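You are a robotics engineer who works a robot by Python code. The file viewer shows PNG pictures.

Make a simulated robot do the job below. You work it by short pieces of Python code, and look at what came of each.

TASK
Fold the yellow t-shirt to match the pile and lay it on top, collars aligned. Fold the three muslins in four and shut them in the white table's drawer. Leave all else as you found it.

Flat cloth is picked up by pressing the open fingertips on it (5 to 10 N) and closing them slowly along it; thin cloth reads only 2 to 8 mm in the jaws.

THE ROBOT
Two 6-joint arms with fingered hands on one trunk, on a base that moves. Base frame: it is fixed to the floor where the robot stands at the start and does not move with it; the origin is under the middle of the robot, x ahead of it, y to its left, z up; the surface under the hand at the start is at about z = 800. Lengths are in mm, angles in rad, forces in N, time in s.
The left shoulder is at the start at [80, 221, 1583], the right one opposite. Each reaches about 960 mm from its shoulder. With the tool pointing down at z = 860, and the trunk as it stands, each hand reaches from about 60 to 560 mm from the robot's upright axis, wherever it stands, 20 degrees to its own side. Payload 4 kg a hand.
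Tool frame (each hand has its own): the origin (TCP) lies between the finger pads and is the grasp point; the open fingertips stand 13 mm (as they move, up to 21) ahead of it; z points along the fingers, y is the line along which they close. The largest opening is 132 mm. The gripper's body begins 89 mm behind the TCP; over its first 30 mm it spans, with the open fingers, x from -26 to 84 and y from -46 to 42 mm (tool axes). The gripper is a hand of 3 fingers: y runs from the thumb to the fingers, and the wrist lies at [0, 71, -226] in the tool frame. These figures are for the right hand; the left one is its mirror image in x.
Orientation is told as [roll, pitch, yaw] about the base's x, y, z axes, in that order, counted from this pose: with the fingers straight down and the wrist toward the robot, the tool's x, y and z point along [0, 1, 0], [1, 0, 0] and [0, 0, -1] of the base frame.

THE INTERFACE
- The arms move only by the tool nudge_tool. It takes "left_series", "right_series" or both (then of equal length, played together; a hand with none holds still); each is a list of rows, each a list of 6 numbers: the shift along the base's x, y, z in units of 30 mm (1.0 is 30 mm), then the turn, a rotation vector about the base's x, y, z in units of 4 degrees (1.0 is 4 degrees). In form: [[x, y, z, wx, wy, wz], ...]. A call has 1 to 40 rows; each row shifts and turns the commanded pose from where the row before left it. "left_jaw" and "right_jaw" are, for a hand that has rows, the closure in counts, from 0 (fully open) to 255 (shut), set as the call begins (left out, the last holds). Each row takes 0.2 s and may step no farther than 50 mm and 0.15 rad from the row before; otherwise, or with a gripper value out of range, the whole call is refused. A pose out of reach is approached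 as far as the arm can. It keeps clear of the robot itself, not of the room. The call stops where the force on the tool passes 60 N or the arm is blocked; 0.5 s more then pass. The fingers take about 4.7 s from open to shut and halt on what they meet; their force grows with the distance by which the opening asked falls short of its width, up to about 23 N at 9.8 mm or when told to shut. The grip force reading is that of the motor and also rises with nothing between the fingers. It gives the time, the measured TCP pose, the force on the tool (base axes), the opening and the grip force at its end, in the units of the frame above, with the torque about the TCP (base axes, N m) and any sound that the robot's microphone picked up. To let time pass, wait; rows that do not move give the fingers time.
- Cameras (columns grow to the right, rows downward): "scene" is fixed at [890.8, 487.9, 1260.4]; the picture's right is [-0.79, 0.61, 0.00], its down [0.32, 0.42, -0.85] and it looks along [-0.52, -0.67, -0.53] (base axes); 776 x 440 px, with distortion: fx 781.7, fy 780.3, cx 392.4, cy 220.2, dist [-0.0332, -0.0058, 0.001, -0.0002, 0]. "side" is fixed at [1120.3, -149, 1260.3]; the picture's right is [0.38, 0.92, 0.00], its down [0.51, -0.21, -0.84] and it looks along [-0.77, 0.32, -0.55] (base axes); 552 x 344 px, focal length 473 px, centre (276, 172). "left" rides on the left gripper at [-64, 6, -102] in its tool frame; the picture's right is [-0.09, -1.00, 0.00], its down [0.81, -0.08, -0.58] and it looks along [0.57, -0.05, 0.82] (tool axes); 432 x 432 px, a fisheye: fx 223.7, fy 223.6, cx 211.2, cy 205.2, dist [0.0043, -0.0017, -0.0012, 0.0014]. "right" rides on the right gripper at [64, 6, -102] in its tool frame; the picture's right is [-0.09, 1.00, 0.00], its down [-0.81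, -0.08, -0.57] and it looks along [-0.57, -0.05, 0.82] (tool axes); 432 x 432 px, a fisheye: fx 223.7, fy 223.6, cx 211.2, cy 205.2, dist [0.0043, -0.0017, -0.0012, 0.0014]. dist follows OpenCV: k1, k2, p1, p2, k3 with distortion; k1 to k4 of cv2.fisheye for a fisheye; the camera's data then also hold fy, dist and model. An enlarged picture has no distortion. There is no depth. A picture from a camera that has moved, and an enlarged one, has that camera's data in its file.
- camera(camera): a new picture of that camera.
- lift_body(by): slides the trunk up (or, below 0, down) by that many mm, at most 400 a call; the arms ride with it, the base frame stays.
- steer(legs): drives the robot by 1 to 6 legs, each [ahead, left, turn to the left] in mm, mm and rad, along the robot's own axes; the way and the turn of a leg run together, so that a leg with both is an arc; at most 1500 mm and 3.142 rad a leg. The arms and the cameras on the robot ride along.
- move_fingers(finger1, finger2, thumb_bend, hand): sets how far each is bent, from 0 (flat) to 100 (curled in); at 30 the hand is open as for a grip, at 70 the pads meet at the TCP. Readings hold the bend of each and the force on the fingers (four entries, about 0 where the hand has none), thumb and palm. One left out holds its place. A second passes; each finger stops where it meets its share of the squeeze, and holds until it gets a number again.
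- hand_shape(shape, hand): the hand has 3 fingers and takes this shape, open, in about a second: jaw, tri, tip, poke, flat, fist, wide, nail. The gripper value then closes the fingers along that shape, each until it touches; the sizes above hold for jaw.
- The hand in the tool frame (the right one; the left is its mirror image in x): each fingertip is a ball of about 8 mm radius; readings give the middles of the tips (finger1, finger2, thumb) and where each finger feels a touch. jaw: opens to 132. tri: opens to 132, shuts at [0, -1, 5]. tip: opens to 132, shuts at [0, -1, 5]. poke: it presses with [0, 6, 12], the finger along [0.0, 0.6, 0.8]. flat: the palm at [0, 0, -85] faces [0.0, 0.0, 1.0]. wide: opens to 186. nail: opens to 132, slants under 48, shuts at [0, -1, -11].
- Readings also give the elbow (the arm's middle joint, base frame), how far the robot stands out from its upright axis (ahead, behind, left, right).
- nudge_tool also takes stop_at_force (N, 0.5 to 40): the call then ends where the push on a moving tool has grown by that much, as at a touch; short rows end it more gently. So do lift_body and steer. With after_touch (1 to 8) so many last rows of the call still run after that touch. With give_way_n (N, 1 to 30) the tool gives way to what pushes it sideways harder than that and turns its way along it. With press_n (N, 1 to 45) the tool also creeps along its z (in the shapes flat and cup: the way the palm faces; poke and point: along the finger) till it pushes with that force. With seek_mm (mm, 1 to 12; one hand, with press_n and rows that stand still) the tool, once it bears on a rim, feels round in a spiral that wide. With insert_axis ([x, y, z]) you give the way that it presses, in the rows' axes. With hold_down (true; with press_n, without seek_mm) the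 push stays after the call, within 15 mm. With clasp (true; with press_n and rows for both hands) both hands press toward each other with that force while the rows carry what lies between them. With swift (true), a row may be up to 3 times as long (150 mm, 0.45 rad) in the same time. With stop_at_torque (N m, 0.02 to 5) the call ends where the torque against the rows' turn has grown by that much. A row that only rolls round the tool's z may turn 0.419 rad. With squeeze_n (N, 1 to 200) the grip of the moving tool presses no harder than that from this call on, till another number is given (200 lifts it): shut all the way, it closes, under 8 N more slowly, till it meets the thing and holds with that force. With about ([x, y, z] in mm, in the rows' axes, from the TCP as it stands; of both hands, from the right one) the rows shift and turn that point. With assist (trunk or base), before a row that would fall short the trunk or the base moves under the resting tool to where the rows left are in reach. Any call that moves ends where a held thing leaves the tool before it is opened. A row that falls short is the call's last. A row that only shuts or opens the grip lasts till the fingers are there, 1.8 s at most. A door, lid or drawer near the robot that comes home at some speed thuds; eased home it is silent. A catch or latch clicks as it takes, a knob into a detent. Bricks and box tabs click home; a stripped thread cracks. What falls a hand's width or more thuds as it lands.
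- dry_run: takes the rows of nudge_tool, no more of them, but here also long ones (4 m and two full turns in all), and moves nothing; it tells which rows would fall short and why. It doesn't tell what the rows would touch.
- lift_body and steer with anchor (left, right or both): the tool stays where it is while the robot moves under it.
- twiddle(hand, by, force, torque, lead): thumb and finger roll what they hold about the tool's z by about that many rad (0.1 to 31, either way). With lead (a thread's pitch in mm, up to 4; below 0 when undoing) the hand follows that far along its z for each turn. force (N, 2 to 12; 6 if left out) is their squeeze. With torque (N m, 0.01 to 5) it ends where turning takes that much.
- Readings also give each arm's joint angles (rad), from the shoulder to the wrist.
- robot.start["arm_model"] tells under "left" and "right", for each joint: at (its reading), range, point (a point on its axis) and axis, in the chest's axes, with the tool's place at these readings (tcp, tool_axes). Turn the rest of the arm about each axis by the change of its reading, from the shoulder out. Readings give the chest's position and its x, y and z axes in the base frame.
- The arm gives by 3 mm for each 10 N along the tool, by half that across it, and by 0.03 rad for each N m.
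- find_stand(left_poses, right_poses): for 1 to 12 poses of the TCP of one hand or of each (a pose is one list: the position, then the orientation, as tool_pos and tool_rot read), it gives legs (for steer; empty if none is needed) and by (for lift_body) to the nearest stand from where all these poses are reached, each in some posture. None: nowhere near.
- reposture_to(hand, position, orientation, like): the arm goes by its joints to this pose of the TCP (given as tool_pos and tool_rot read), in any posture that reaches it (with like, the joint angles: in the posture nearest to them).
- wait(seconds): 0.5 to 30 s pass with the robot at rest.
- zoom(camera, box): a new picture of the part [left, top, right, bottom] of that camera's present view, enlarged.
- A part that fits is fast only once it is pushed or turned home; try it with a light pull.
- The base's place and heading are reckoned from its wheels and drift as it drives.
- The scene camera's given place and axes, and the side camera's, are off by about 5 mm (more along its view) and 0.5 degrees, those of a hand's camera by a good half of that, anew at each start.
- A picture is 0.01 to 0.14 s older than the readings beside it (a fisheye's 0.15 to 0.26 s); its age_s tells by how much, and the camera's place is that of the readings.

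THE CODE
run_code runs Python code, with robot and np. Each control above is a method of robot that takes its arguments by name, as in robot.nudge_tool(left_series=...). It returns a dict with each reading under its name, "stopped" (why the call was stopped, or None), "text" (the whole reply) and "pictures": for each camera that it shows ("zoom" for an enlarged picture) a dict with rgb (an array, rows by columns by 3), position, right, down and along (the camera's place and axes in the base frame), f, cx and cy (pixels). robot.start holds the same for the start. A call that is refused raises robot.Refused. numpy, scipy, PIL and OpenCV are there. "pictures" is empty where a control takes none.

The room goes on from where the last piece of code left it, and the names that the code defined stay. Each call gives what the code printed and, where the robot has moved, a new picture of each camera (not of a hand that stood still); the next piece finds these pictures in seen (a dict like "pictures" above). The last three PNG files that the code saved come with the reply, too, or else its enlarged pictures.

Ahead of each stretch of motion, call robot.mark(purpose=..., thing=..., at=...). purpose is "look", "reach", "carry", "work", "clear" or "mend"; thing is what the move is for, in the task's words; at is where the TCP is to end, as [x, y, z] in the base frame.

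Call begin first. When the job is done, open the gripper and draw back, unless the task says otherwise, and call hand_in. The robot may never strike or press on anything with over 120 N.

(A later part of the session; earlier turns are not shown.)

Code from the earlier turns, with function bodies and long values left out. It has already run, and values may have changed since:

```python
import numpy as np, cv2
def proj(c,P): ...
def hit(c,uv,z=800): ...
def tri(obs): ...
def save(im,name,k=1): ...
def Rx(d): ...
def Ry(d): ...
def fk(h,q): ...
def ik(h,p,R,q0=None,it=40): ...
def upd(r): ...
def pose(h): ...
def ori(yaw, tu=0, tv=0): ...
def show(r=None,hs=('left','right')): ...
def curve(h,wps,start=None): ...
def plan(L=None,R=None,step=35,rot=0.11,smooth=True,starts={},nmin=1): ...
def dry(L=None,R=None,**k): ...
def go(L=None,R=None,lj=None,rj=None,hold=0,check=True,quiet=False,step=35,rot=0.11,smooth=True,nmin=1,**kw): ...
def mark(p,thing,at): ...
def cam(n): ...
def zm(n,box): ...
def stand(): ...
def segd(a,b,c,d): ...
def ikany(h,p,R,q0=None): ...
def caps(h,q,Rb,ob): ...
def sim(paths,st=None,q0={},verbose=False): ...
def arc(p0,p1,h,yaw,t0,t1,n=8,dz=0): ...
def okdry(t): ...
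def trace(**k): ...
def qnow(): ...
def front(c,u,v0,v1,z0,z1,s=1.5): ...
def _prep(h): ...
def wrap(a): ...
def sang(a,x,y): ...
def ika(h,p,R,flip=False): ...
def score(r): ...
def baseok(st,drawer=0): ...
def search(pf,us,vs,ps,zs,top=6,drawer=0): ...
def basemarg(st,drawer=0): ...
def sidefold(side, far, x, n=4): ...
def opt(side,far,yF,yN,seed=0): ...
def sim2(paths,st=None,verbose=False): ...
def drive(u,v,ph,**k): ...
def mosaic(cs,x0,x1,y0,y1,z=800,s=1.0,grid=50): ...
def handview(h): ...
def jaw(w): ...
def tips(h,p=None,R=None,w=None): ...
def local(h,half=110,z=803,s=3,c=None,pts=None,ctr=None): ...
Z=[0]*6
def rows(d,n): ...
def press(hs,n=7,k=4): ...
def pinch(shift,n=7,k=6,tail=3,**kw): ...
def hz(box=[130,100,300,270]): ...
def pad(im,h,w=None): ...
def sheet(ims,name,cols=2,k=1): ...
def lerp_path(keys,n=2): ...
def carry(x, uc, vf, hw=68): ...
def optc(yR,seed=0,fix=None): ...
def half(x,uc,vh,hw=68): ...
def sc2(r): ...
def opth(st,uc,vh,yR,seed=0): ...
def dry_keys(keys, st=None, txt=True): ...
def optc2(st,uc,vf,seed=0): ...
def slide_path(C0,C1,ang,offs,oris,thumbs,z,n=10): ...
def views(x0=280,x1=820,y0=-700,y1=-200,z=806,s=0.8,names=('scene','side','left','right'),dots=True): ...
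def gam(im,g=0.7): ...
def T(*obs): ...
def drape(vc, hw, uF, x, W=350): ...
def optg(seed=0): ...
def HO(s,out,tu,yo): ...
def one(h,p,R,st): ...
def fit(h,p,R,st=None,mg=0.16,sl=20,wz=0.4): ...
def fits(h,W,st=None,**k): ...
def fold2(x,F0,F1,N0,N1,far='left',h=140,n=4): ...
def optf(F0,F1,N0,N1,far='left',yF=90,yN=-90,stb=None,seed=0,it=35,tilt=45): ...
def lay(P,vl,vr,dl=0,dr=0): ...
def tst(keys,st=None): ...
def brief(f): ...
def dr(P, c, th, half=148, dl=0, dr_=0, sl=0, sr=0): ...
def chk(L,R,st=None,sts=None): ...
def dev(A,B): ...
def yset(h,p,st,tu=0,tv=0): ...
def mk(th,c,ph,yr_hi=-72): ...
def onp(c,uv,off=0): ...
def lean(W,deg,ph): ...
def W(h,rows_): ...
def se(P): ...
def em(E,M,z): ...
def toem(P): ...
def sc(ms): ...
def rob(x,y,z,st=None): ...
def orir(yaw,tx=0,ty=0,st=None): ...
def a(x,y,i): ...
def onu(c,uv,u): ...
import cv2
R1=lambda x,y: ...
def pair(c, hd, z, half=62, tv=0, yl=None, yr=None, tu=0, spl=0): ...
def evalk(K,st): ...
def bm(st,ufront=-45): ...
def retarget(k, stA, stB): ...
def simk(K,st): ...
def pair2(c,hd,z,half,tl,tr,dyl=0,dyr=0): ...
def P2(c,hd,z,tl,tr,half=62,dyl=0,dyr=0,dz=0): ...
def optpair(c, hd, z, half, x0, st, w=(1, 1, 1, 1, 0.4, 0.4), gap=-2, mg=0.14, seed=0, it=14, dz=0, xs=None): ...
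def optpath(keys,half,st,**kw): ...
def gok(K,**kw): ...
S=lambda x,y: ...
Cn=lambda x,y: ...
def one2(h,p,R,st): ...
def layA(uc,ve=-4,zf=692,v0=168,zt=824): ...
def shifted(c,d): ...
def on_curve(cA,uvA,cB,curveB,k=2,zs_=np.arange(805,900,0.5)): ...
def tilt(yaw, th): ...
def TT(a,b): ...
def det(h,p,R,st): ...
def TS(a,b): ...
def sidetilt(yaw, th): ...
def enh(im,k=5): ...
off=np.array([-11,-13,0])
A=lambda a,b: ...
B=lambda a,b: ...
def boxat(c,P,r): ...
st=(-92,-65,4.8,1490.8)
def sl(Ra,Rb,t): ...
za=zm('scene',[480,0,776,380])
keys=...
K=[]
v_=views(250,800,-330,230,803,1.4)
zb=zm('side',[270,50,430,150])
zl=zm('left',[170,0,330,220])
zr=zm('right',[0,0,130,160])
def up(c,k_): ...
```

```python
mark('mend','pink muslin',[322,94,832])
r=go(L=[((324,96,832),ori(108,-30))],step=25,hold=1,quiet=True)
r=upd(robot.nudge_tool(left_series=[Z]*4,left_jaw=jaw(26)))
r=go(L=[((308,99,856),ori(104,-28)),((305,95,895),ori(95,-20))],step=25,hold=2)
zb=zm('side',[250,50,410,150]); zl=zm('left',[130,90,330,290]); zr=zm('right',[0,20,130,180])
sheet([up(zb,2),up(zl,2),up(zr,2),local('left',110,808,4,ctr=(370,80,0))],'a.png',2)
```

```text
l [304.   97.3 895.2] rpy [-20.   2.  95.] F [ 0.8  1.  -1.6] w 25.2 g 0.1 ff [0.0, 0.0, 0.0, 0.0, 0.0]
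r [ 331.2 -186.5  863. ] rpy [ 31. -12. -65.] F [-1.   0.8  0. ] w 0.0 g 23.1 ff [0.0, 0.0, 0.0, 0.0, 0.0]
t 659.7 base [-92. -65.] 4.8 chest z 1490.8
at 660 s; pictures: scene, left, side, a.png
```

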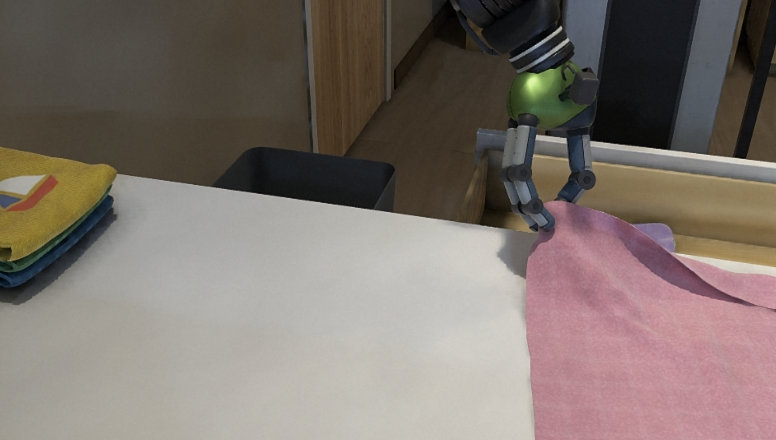

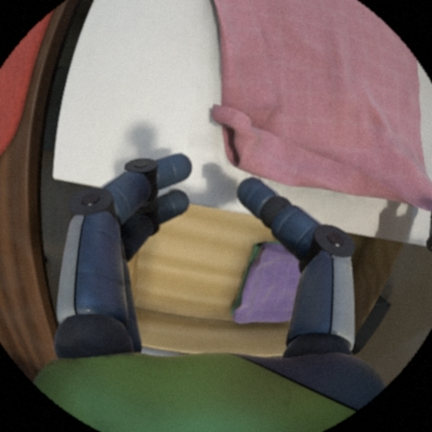

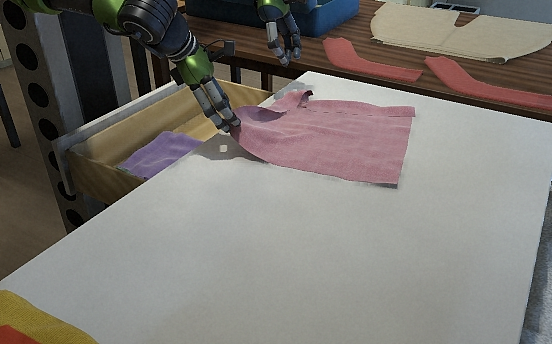

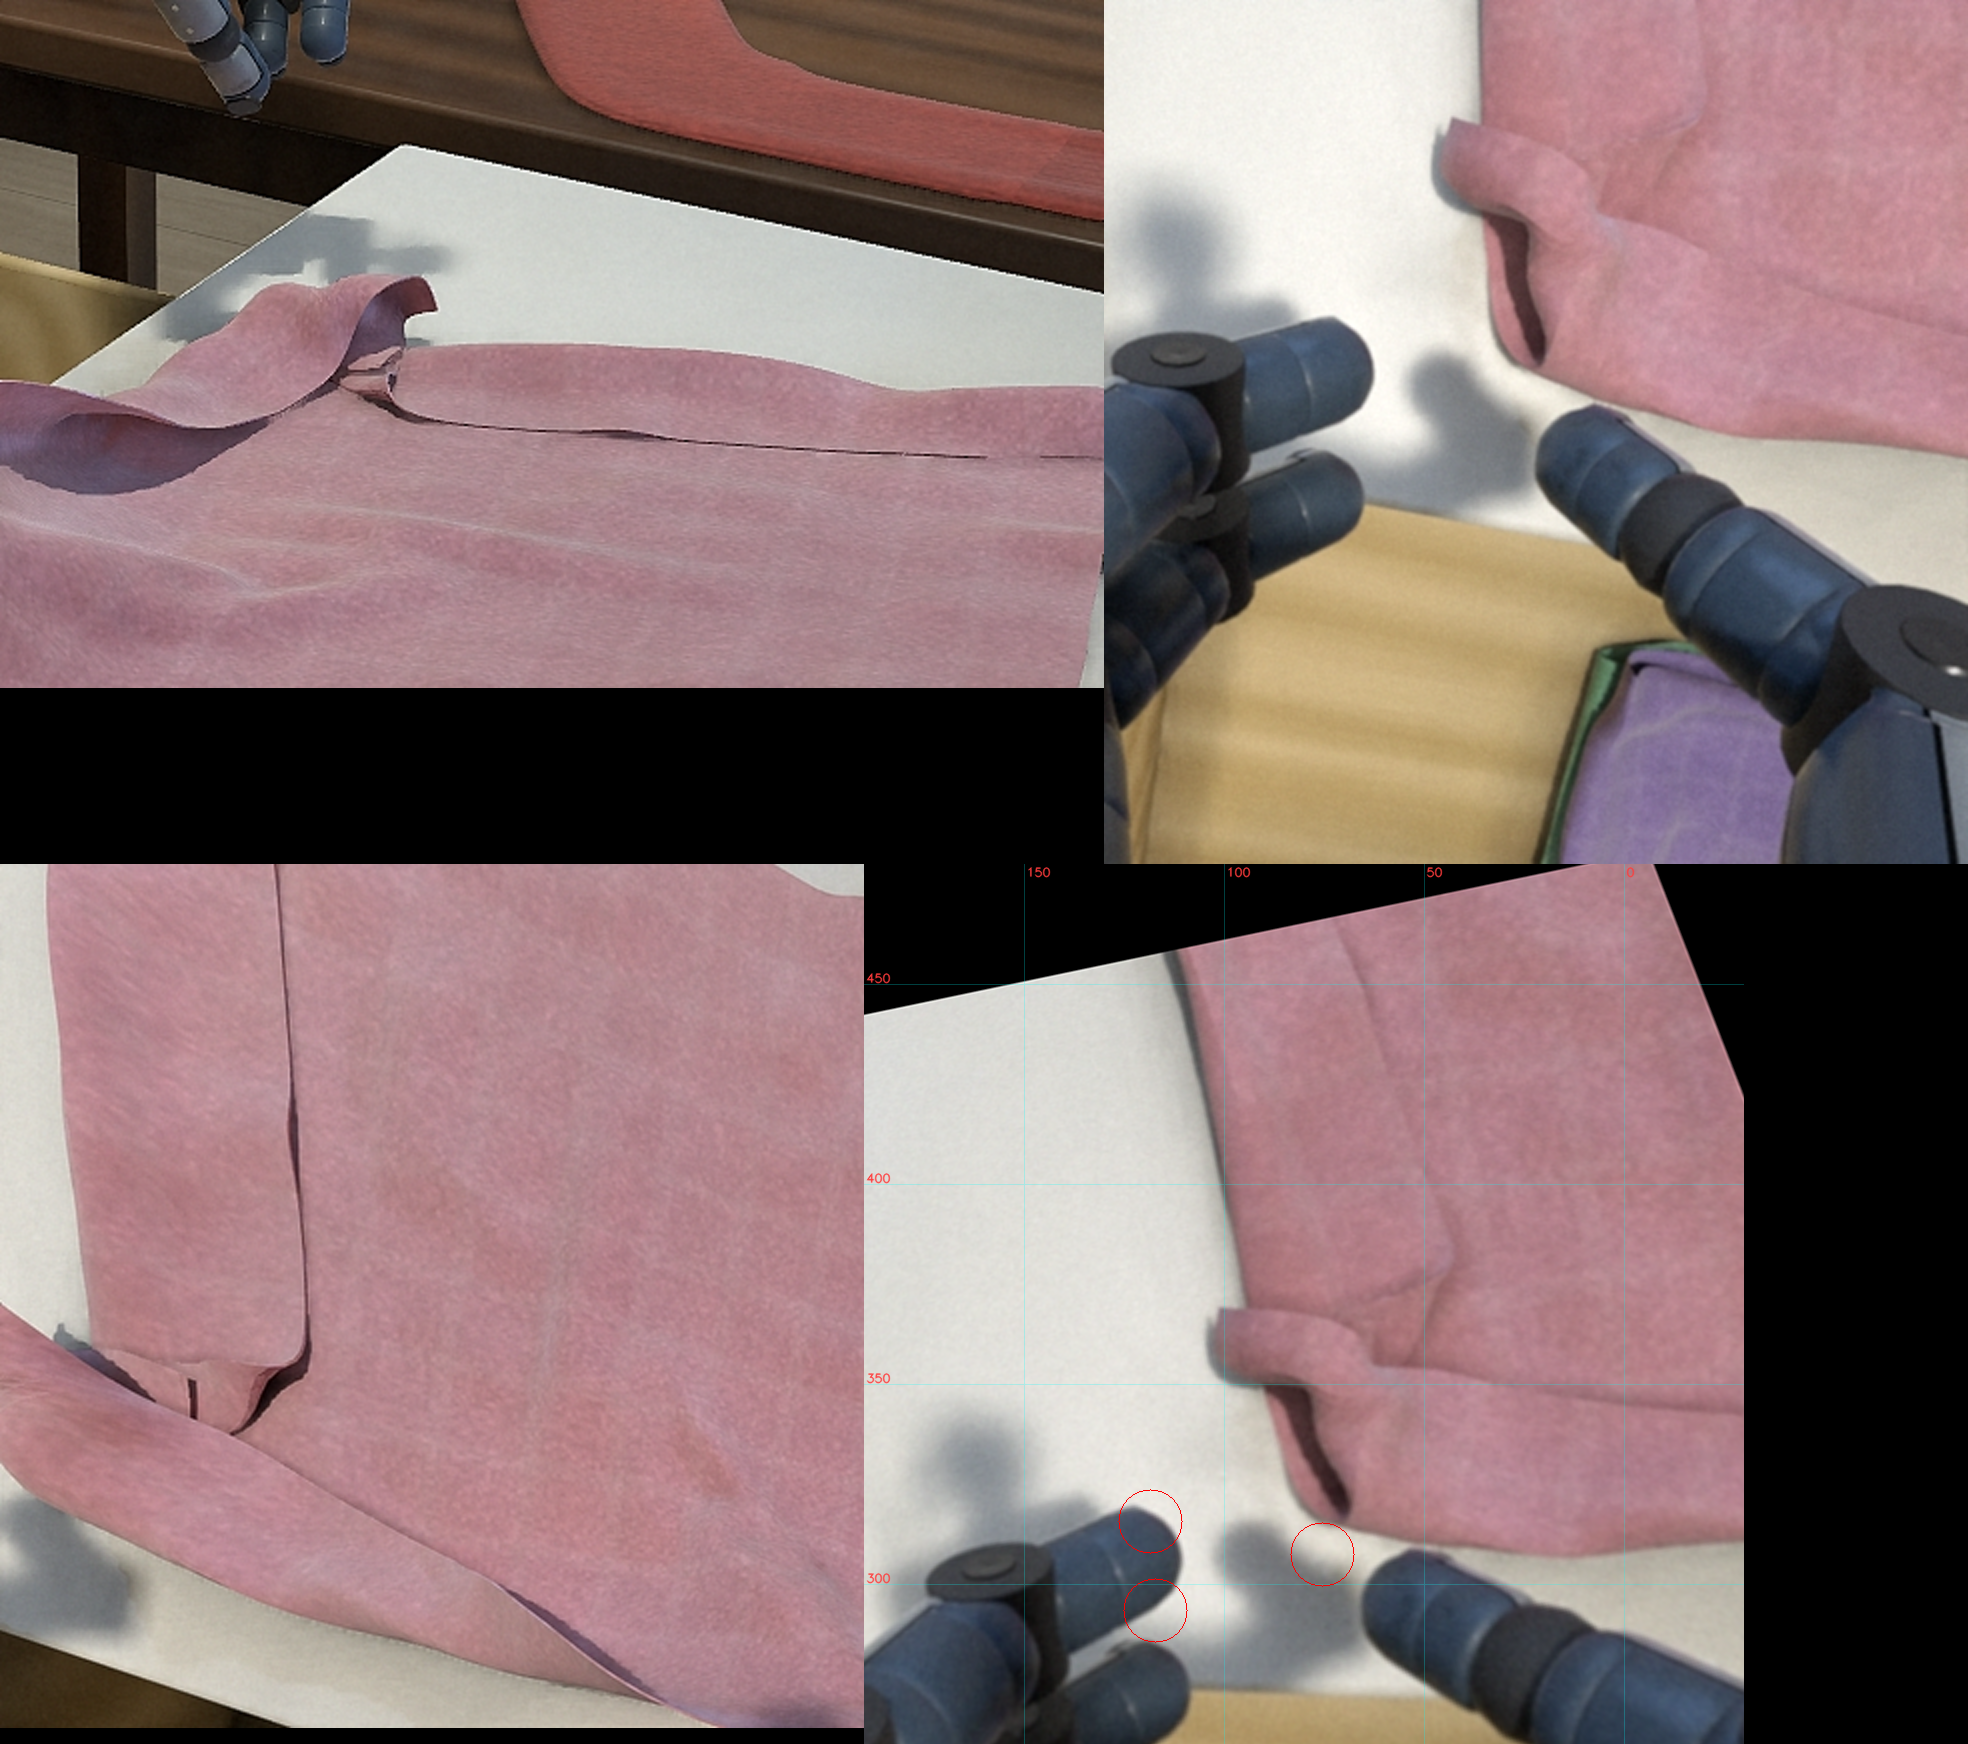

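```python
zb=zm('side',[285,80,325,108]); zl=zm('left',[200,95,260,155]); 
sheet([up(zb,2),up(zl,2)],'a.png',2)
```

```text
at 660 s; pictures: a.png
```

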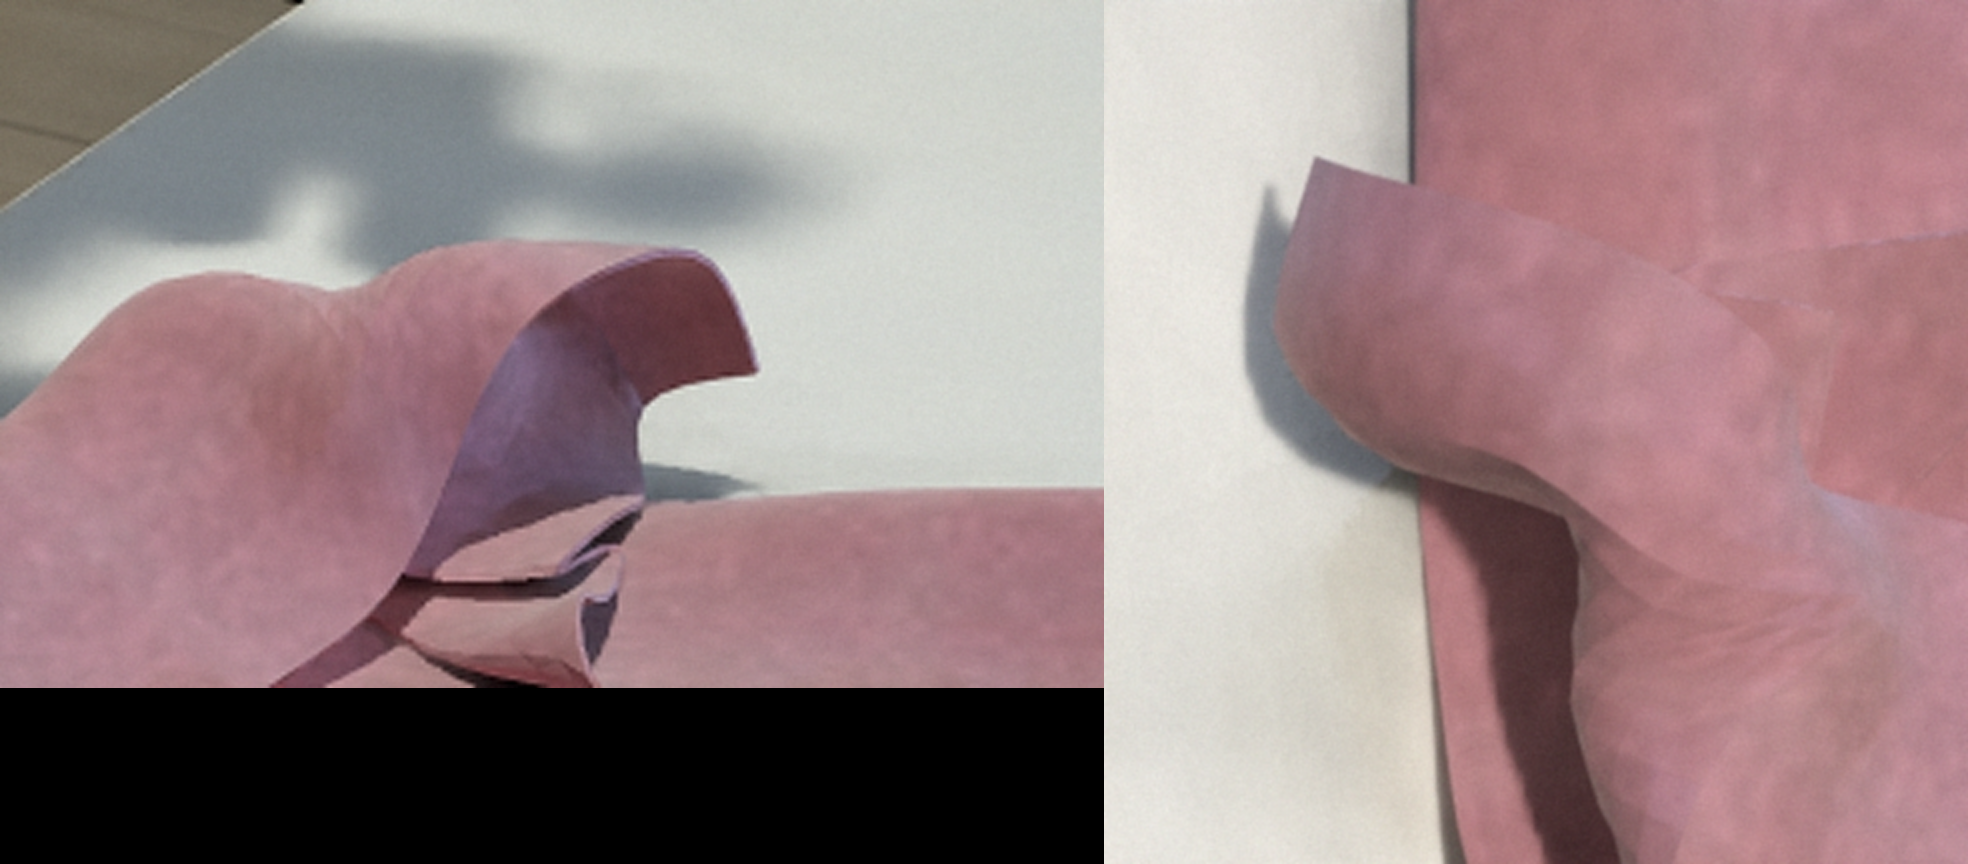

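```python
zb2=zm('side',[255,25,325,110])
im=up(zb2,2)
for t in tips('left'):
    cv2.circle(im,tuple(int(2*a) for a in np.ravel(proj(shifted(zb2,off),t))),20,(0,255,0),1)
print(tips('left').round())
save(im,'a.png')
T((shifted(zb,off),(758/2,371/2)),(zl,((1316-1104)/2,157/2)))
for zz in (803,815,825,835): print(zz,np.round(hit(zl,((1316-1104)/2,157/2),zz)),np.round(hit(zl,((1500-1104)/2,330/2),zz)),np.round(hit(zl,((1420-1104)/2,472/2),zz)),np.round(hit(zl,((1420-1104)/2,187/2),zz)))
```

```text
[[316. 118. 894.]
 [293. 117. 885.]
 [307.  75. 892.]]
[364.  99. 815.] [4.9, 4.9]
803 [370. 101. 803.] [361.  86. 803.] [351.  90. 803.] [370.  93. 803.]
815 [368. 101. 815.] [359.  87. 815.] [350.  91. 815.] [367.  94. 815.]
825 [366. 102. 825.] [358.  88. 825.] [349.  92. 825.] [365.  95. 825.]
835 [364. 102. 835.] [356.  89. 835.] [347.  93. 835.] [363.  96. 835.]
at 660 s; pictures: a.png
```

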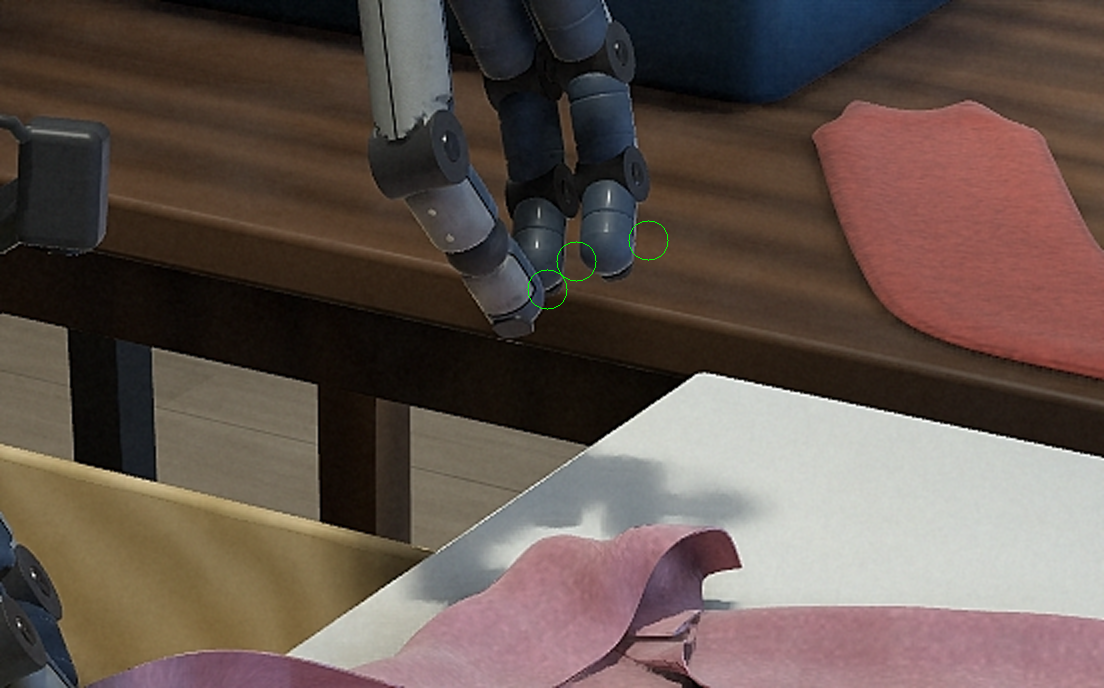

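```python
off2=off+14.5*np.array(zb2['right'])-3*np.array(zb2['down']); print(off2.round())
for t in tips('left'): print(np.round(2*np.ravel(proj(shifted(zb2,off2),t))))
T((shifted(zb,off2),(758/2,371/2)),(zl,((1316-1104)/2,157/2)))
for px in [(1420,187),(1500,212),(1600,245),(1700,285)]:
    for ps in [(700,252),(640,260),(570,290),(510,345)]:
        P_,e_=tri([(shifted(zb,off2),(ps[0]/2,ps[1]/2)),(zl,((px[0]-1104)/2,px[1]/2))])
        if e_[0]<1.5: print(px,ps,P_.round(),e_)
```

```text
[ 1. -4.  3.]
[597. 251.]
[525. 272.]
[495. 301.]
[370. 103. 817.] [2.5, 2.5]
(1420, 187) (640, 260) [364.  95. 830.] [0.4, 0.4]
(1500, 212) (640, 260) [364.  91. 832.] [1.0, 1.0]
(1600, 245) (570, 290) [363.  84. 831.] [0.3, 0.3]
(1700, 285) (510, 345) [361.  76. 828.] [1.1, 1.1]
at 660 s; pictures: none, as the robot has not moved
```

```python
for yl in (0,10,20):
    print(yl,[np.round(one2('left',(358,94,829),ori(yl,tu),st),2).tolist() for tu in (0,-5,-15)])
for yl in (20,35,50,65,80):
    print(yl,[np.round(one2('left',(u,105,z),ori(yl,tu),st)[0],2).tolist() for u,z,tu in [(400,960,-30),(520,1090,-42),(640,1175,-48)]+keys])
```

```text
0 [[-0.12, 82.56, 141.63], [-0.07, 100.47, 134.4], [0.06, 132.61, 121.24]]
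10 [[-0.1, 84.52, 141.5], [-0.05, 102.39, 134.23], [0.08, 134.4, 120.91]]
20 [[-0.06, 87.75, 140.69], [-0.01, 105.4, 133.42], [0.12, 136.89, 120.04]]
20 [0.0, -0.06, 0.01, -0.07, 0.23, 0.29, 0.19, 0.13, 0.22, 0.31, 0.35]
35 [0.09, 0.03, 0.09, 0.01, 0.3, 0.35, 0.26, 0.21, 0.3, 0.39, 0.43]
50 [0.21, 0.15, 0.2, 0.13, 0.39, 0.45, 0.36, 0.32, 0.4, 0.5, 0.53]
65 [0.35, 0.3, 0.34, 0.27, 0.51, 0.57, 0.49, 0.45, 0.54, 0.62, 0.65]
80 [0.51, 0.47, 0.5, 0.43, 0.65, 0.71, 0.64, 0.61, 0.69, 0.76, 0.75]
at 660 s; pictures: none, as the robot has not moved
```

```python
for yl in (0,15,30,45,60,90,150,180):
    print(yl,[[round(float(one2('left',(358,94,829),ori(yl,tu,tv),st)[0]),2) for tu in (0,-15,-30)] for tv in (-15,0,15,30)])
```

```text
0 [[-0.13, 0.03, 0.26], [-0.12, 0.06, 0.31], [-0.11, 0.07, 0.33], [-0.09, 0.07, 0.31]]
15 [[-0.07, 0.09, 0.34], [-0.08, 0.1, 0.36], [-0.09, 0.08, 0.33], [-0.1, 0.05, 0.27]]
30 [[0.0, 0.18, 0.44], [-0.02, 0.17, 0.43], [-0.04, 0.13, 0.36], [-0.07, 0.07, 0.26]]
45 [[0.11, 0.3, 0.57], [0.08, 0.26, 0.52], [0.03, 0.2, 0.42], [-0.02, 0.11, 0.28]]
60 [[0.24, 0.44, 0.72], [0.19, 0.39, 0.64], [0.13, 0.29, 0.49], [0.06, 0.18, 0.32]]
90 [[0.54, 0.78, 0.77], [0.49, 0.7, 0.9], [0.4, 0.56, 0.72], [0.3, 0.4, 0.49]]
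150 [[0.17, 0.09, 0.11], [0.42, 0.41, 0.08], [0.67, 0.55, 0.41], [0.85, 0.77, 0.73]]
180 [[0.35, 0.57, 0.47], [0.15, 0.36, 0.14], [-0.13, -0.06, -0.08], [0.13, 0.41, 0.28]]
at 660 s; pictures: none, as the robot has not moved
```

```python
mark('mend','pink muslin',[357,95,828])
Lk=[((335,96,880),ori(35,-19)),((350,95,852),ori(10,-18)),((357,95,829),ori(10,-18))]
plan(Lk,None); print(sim2(trace()))
r=go(L=Lk,lj=jaw(22),step=20,hold=2)
zb=zm('side',[270,65,340,115]); zl=zm('left',[150,120,290,260])
sheet([up(zb,2),up(zl,2)],'a.png',2)
```

```text
{'slack': 144, 'marg': 0.05, 'gap': 999, 'body': 49, 'vmin': 3, 'zlow': 890}
l [357.2  94.1 828.3] rpy [ -3. -18.  10.] F [ 0.5  1.3 -1.3] w 22.6 g 0.0 ff [0.0, 0.0, 0.0, 0.0, 0.0]
r [ 331.8 -186.5  862.7] rpy [ 31. -12. -65.] F [-1.1  0.6  0.1] w 0.0 g 23.0 ff [0.0, 0.0, 0.0, 0.0, 0.1]
t 663.2 base [-92. -65.] 4.8 chest z 1490.8
at 663 s; pictures: scene, left, side, a.png
```

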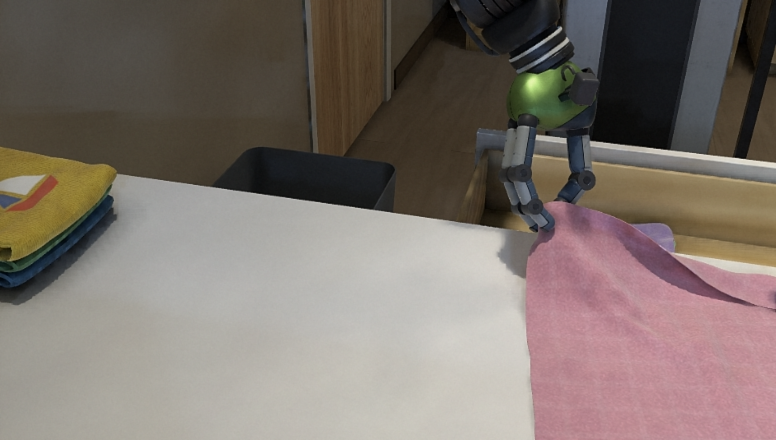

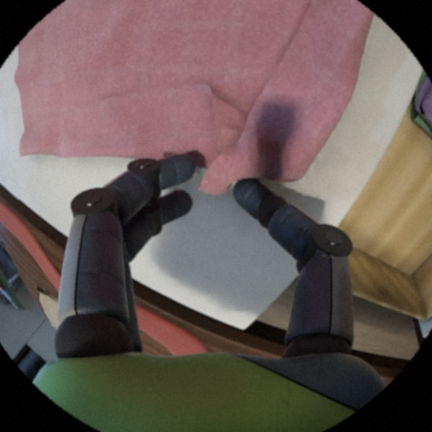

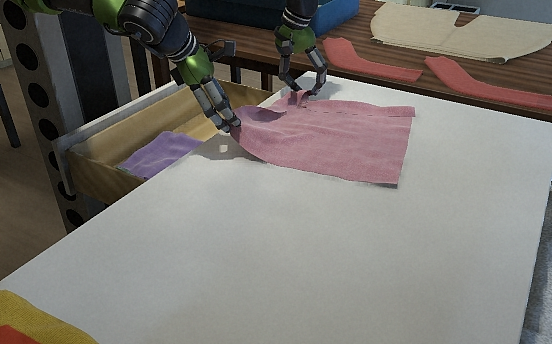

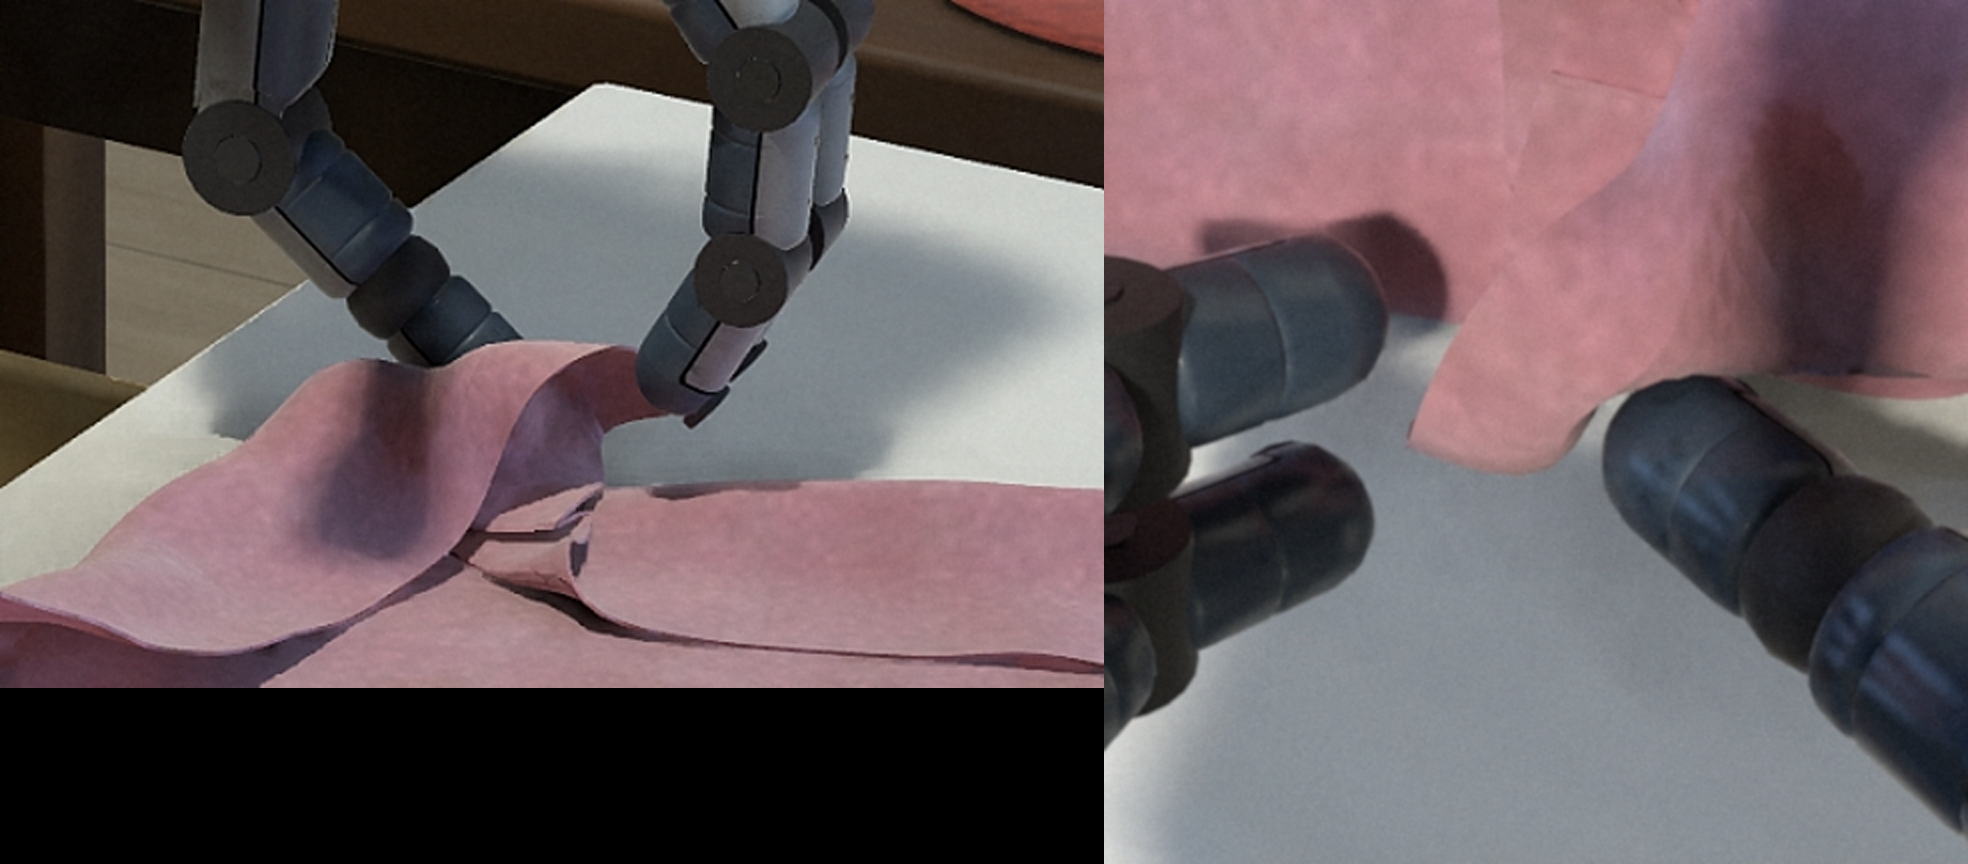

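```python
mark('mend','pink muslin',[357,89,827])
r=upd(robot.nudge_tool(left_series=rows((0,-5,-1),1)+[Z]*6,left_jaw=255)); show()
zb=zm('side',[270,65,340,115]); zl=zm('left',[150,120,290,260])
sheet([up(zb,2),up(zl,2)],'a.png',2)
```

```text
l [356.6  89.4 827.2] rpy [ -3. -18.  10.] F [ 1.1  0.7 -1. ] w 0.0 g 22.8 ff [0.0, 0.0, 0.1, 0.0, 0.0]
r [ 331.6 -186.6  862.8] rpy [ 31. -12. -65.] F [-1.2  0.8  0. ] w 0.0 g 23.3 ff [0.1, 0.0, 0.0, 0.0, 0.0]
t 665.2 base [-92. -65.] 4.8 chest z 1490.8
at 665 s; pictures: scene, left, side, a.png
```

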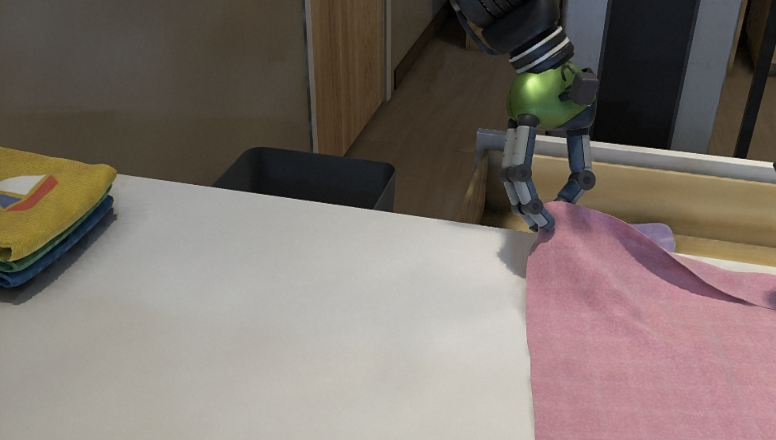

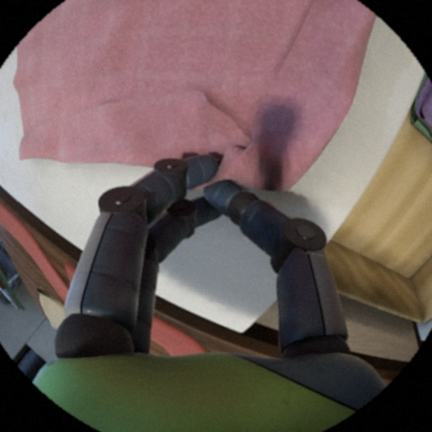

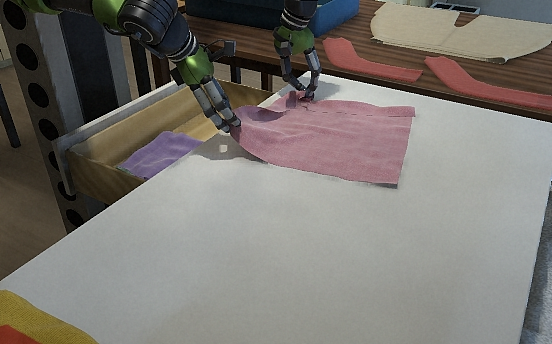

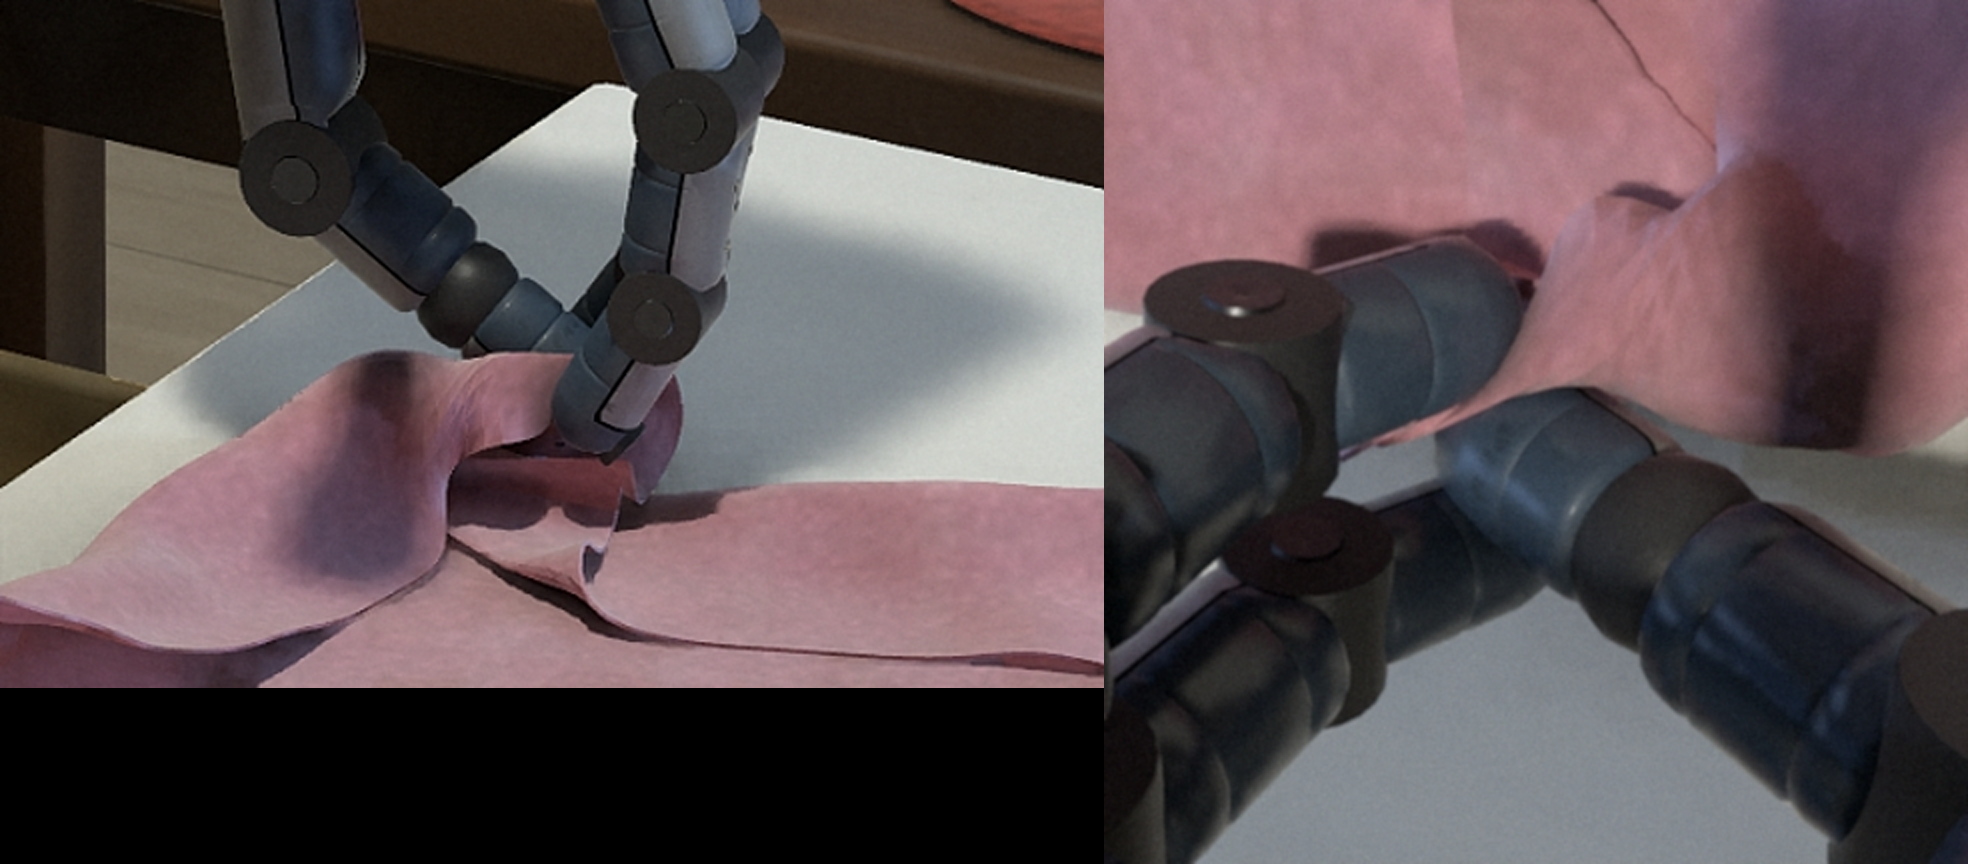

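```python
mark('mend','pink muslin',[630,-42,1180])
K=[(((350,100,880),ori(22,-25)),((340,-187,890),ori(-62,-34,-3))),
   (((385,108,970),ori(38,-35)),((385,-189,970),ori(-62,-38,-3))),
   (((500,110,1090),ori(48,-44)),((500,-190,1090),ori(-62,-44,-3))),
   (((640,110,1180),ori(50,-50)),((640,-190,1180),ori(-62,-48,-3)))]
print(evalk(K,st)[:,0].round(2))
r=gok(K,step=32,hold=3)
sheet([up(cam('left'),2),up(cam('right'),2),up(zm('side',[300,0,552,170]),1.6),zm('scene',[480,100,776,440])],'a.png',2)
```

```text
[0.14 0.61 0.18 0.46 0.15 0.31 0.22 0.29]
{'slack': 142, 'marg': 0.13, 'gap': 146, 'body': 44, 'vmin': -342, 'zlow': 889}
l [ 640.   110.1 1179.9] rpy [-42. -30.  62.] F [ 0.6  2.  -4.3] w 0.0 g 22.7 ff [0.0, 0.0, 0.1, 0.1, 0.0]
r [ 640.5 -190.3 1178.9] rpy [ 46. -18. -69.] F [-2.2  1.1  0.7] w 0.0 g 23.3 ff [0.1, 0.0, 0.0, 0.0, 0.0]
t 670.3 base [-92. -65.] 4.8 chest z 1490.8
at 671 s; pictures: scene, right, left, side, a.png
```

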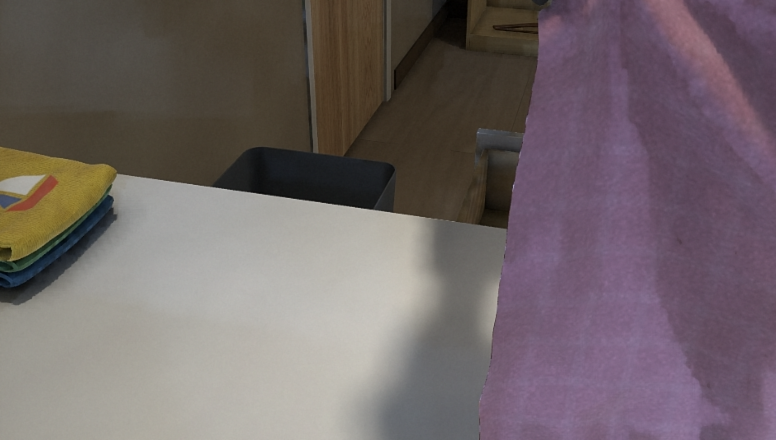

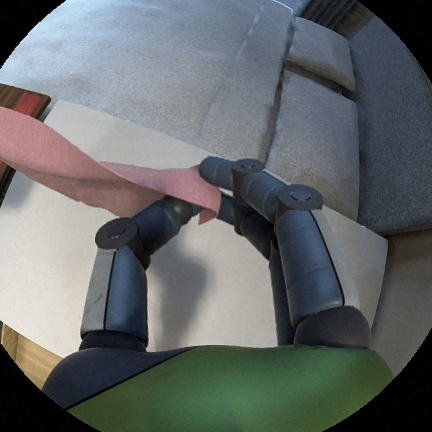

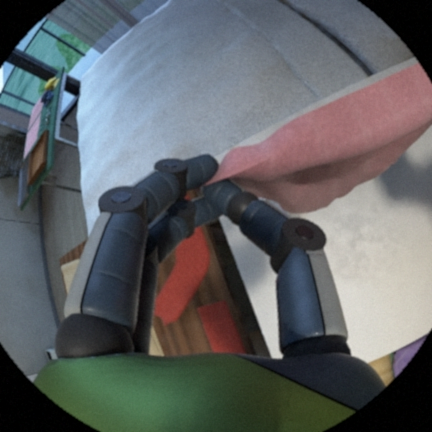

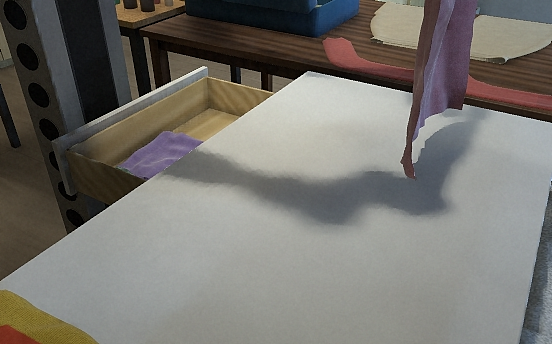

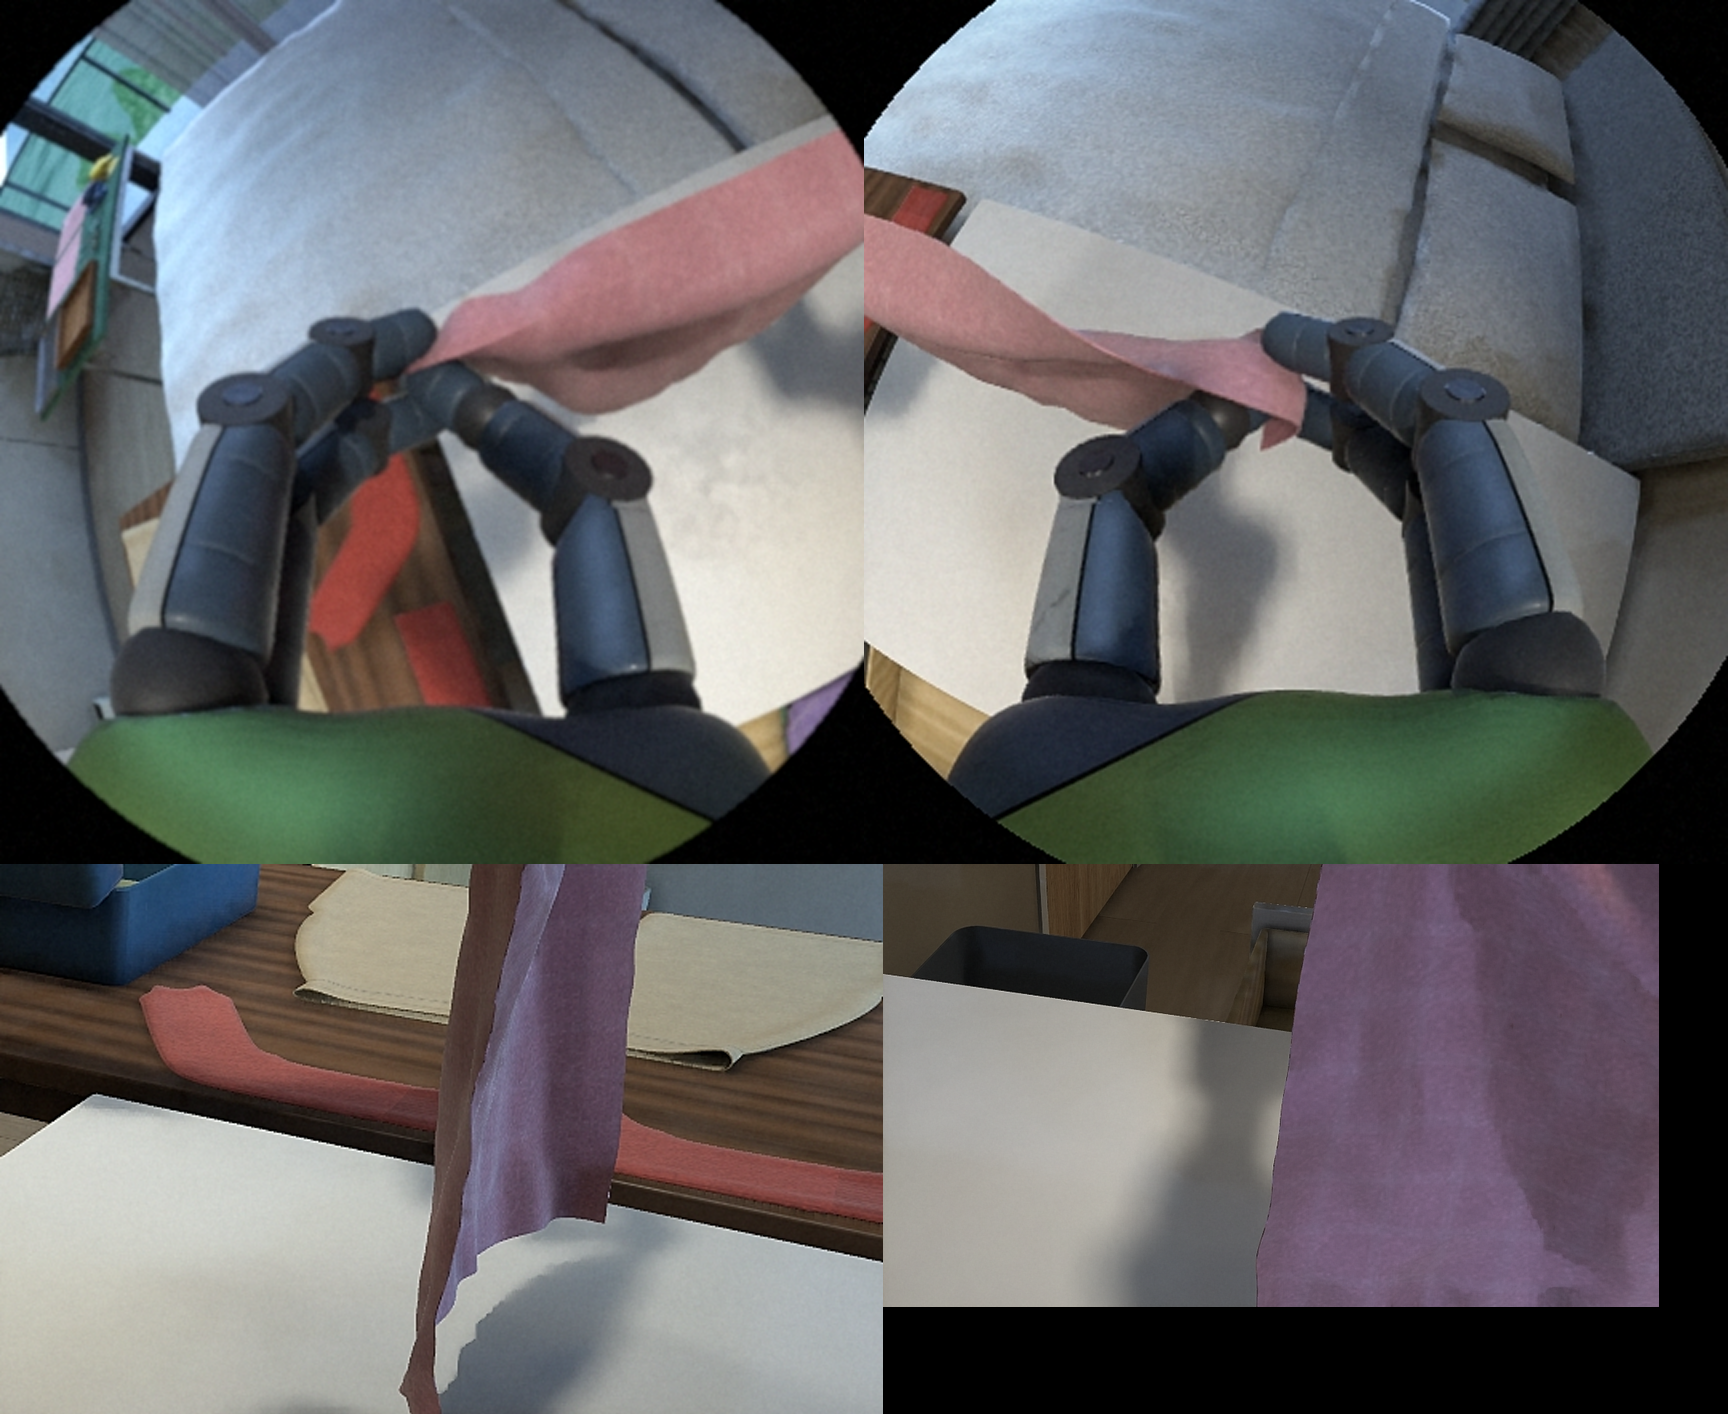

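```python
mark('mend','pink muslin',[318,-42,845])
keys2=[(715,1160,-50),(702,1118,-49),(642,1092,-47),(560,1040,-43),(455,948,-39),(365,880,-35),(322,848,-32)]
K=[(((u-5,113,z+2),ori(50,tu)),((u+5,-196,z-2),ori(-60,tu,-3))) for u,z,tu in keys2]
print(evalk(K,st)[:,0].round(2))
r=gok(K,step=30,hold=1)
v_=views(250,750,-300,220,803,1.5)
sheet(v_,'a.png',2)
```

```text
[0.38 0.45 0.42 0.49 0.35 0.44 0.31 0.42 0.4  0.53 0.49 0.64 0.53 0.68]
{'slack': 103, 'marg': 0.22, 'gap': 191, 'body': 41, 'vmin': -337, 'zlow': 895}
l [317.2 113.4 850.4] rpy [-26. -20.  54.] F [ 0.9  1.5 -2.1] w 0.0 g 22.9 ff [0.1, 0.0, 0.1, 0.1, 0.0]
r [ 326.4 -195.8  847.3] rpy [ 30. -13. -64.] F [-1.5  0.   0.5] w 0.0 g 23.3 ff [0.0, 0.0, 0.0, 0.0, 0.0]
t 676.5 base [-92. -65.] 4.8 chest z 1490.8
at 676 s; pictures: scene, right, left, side, a.png
```

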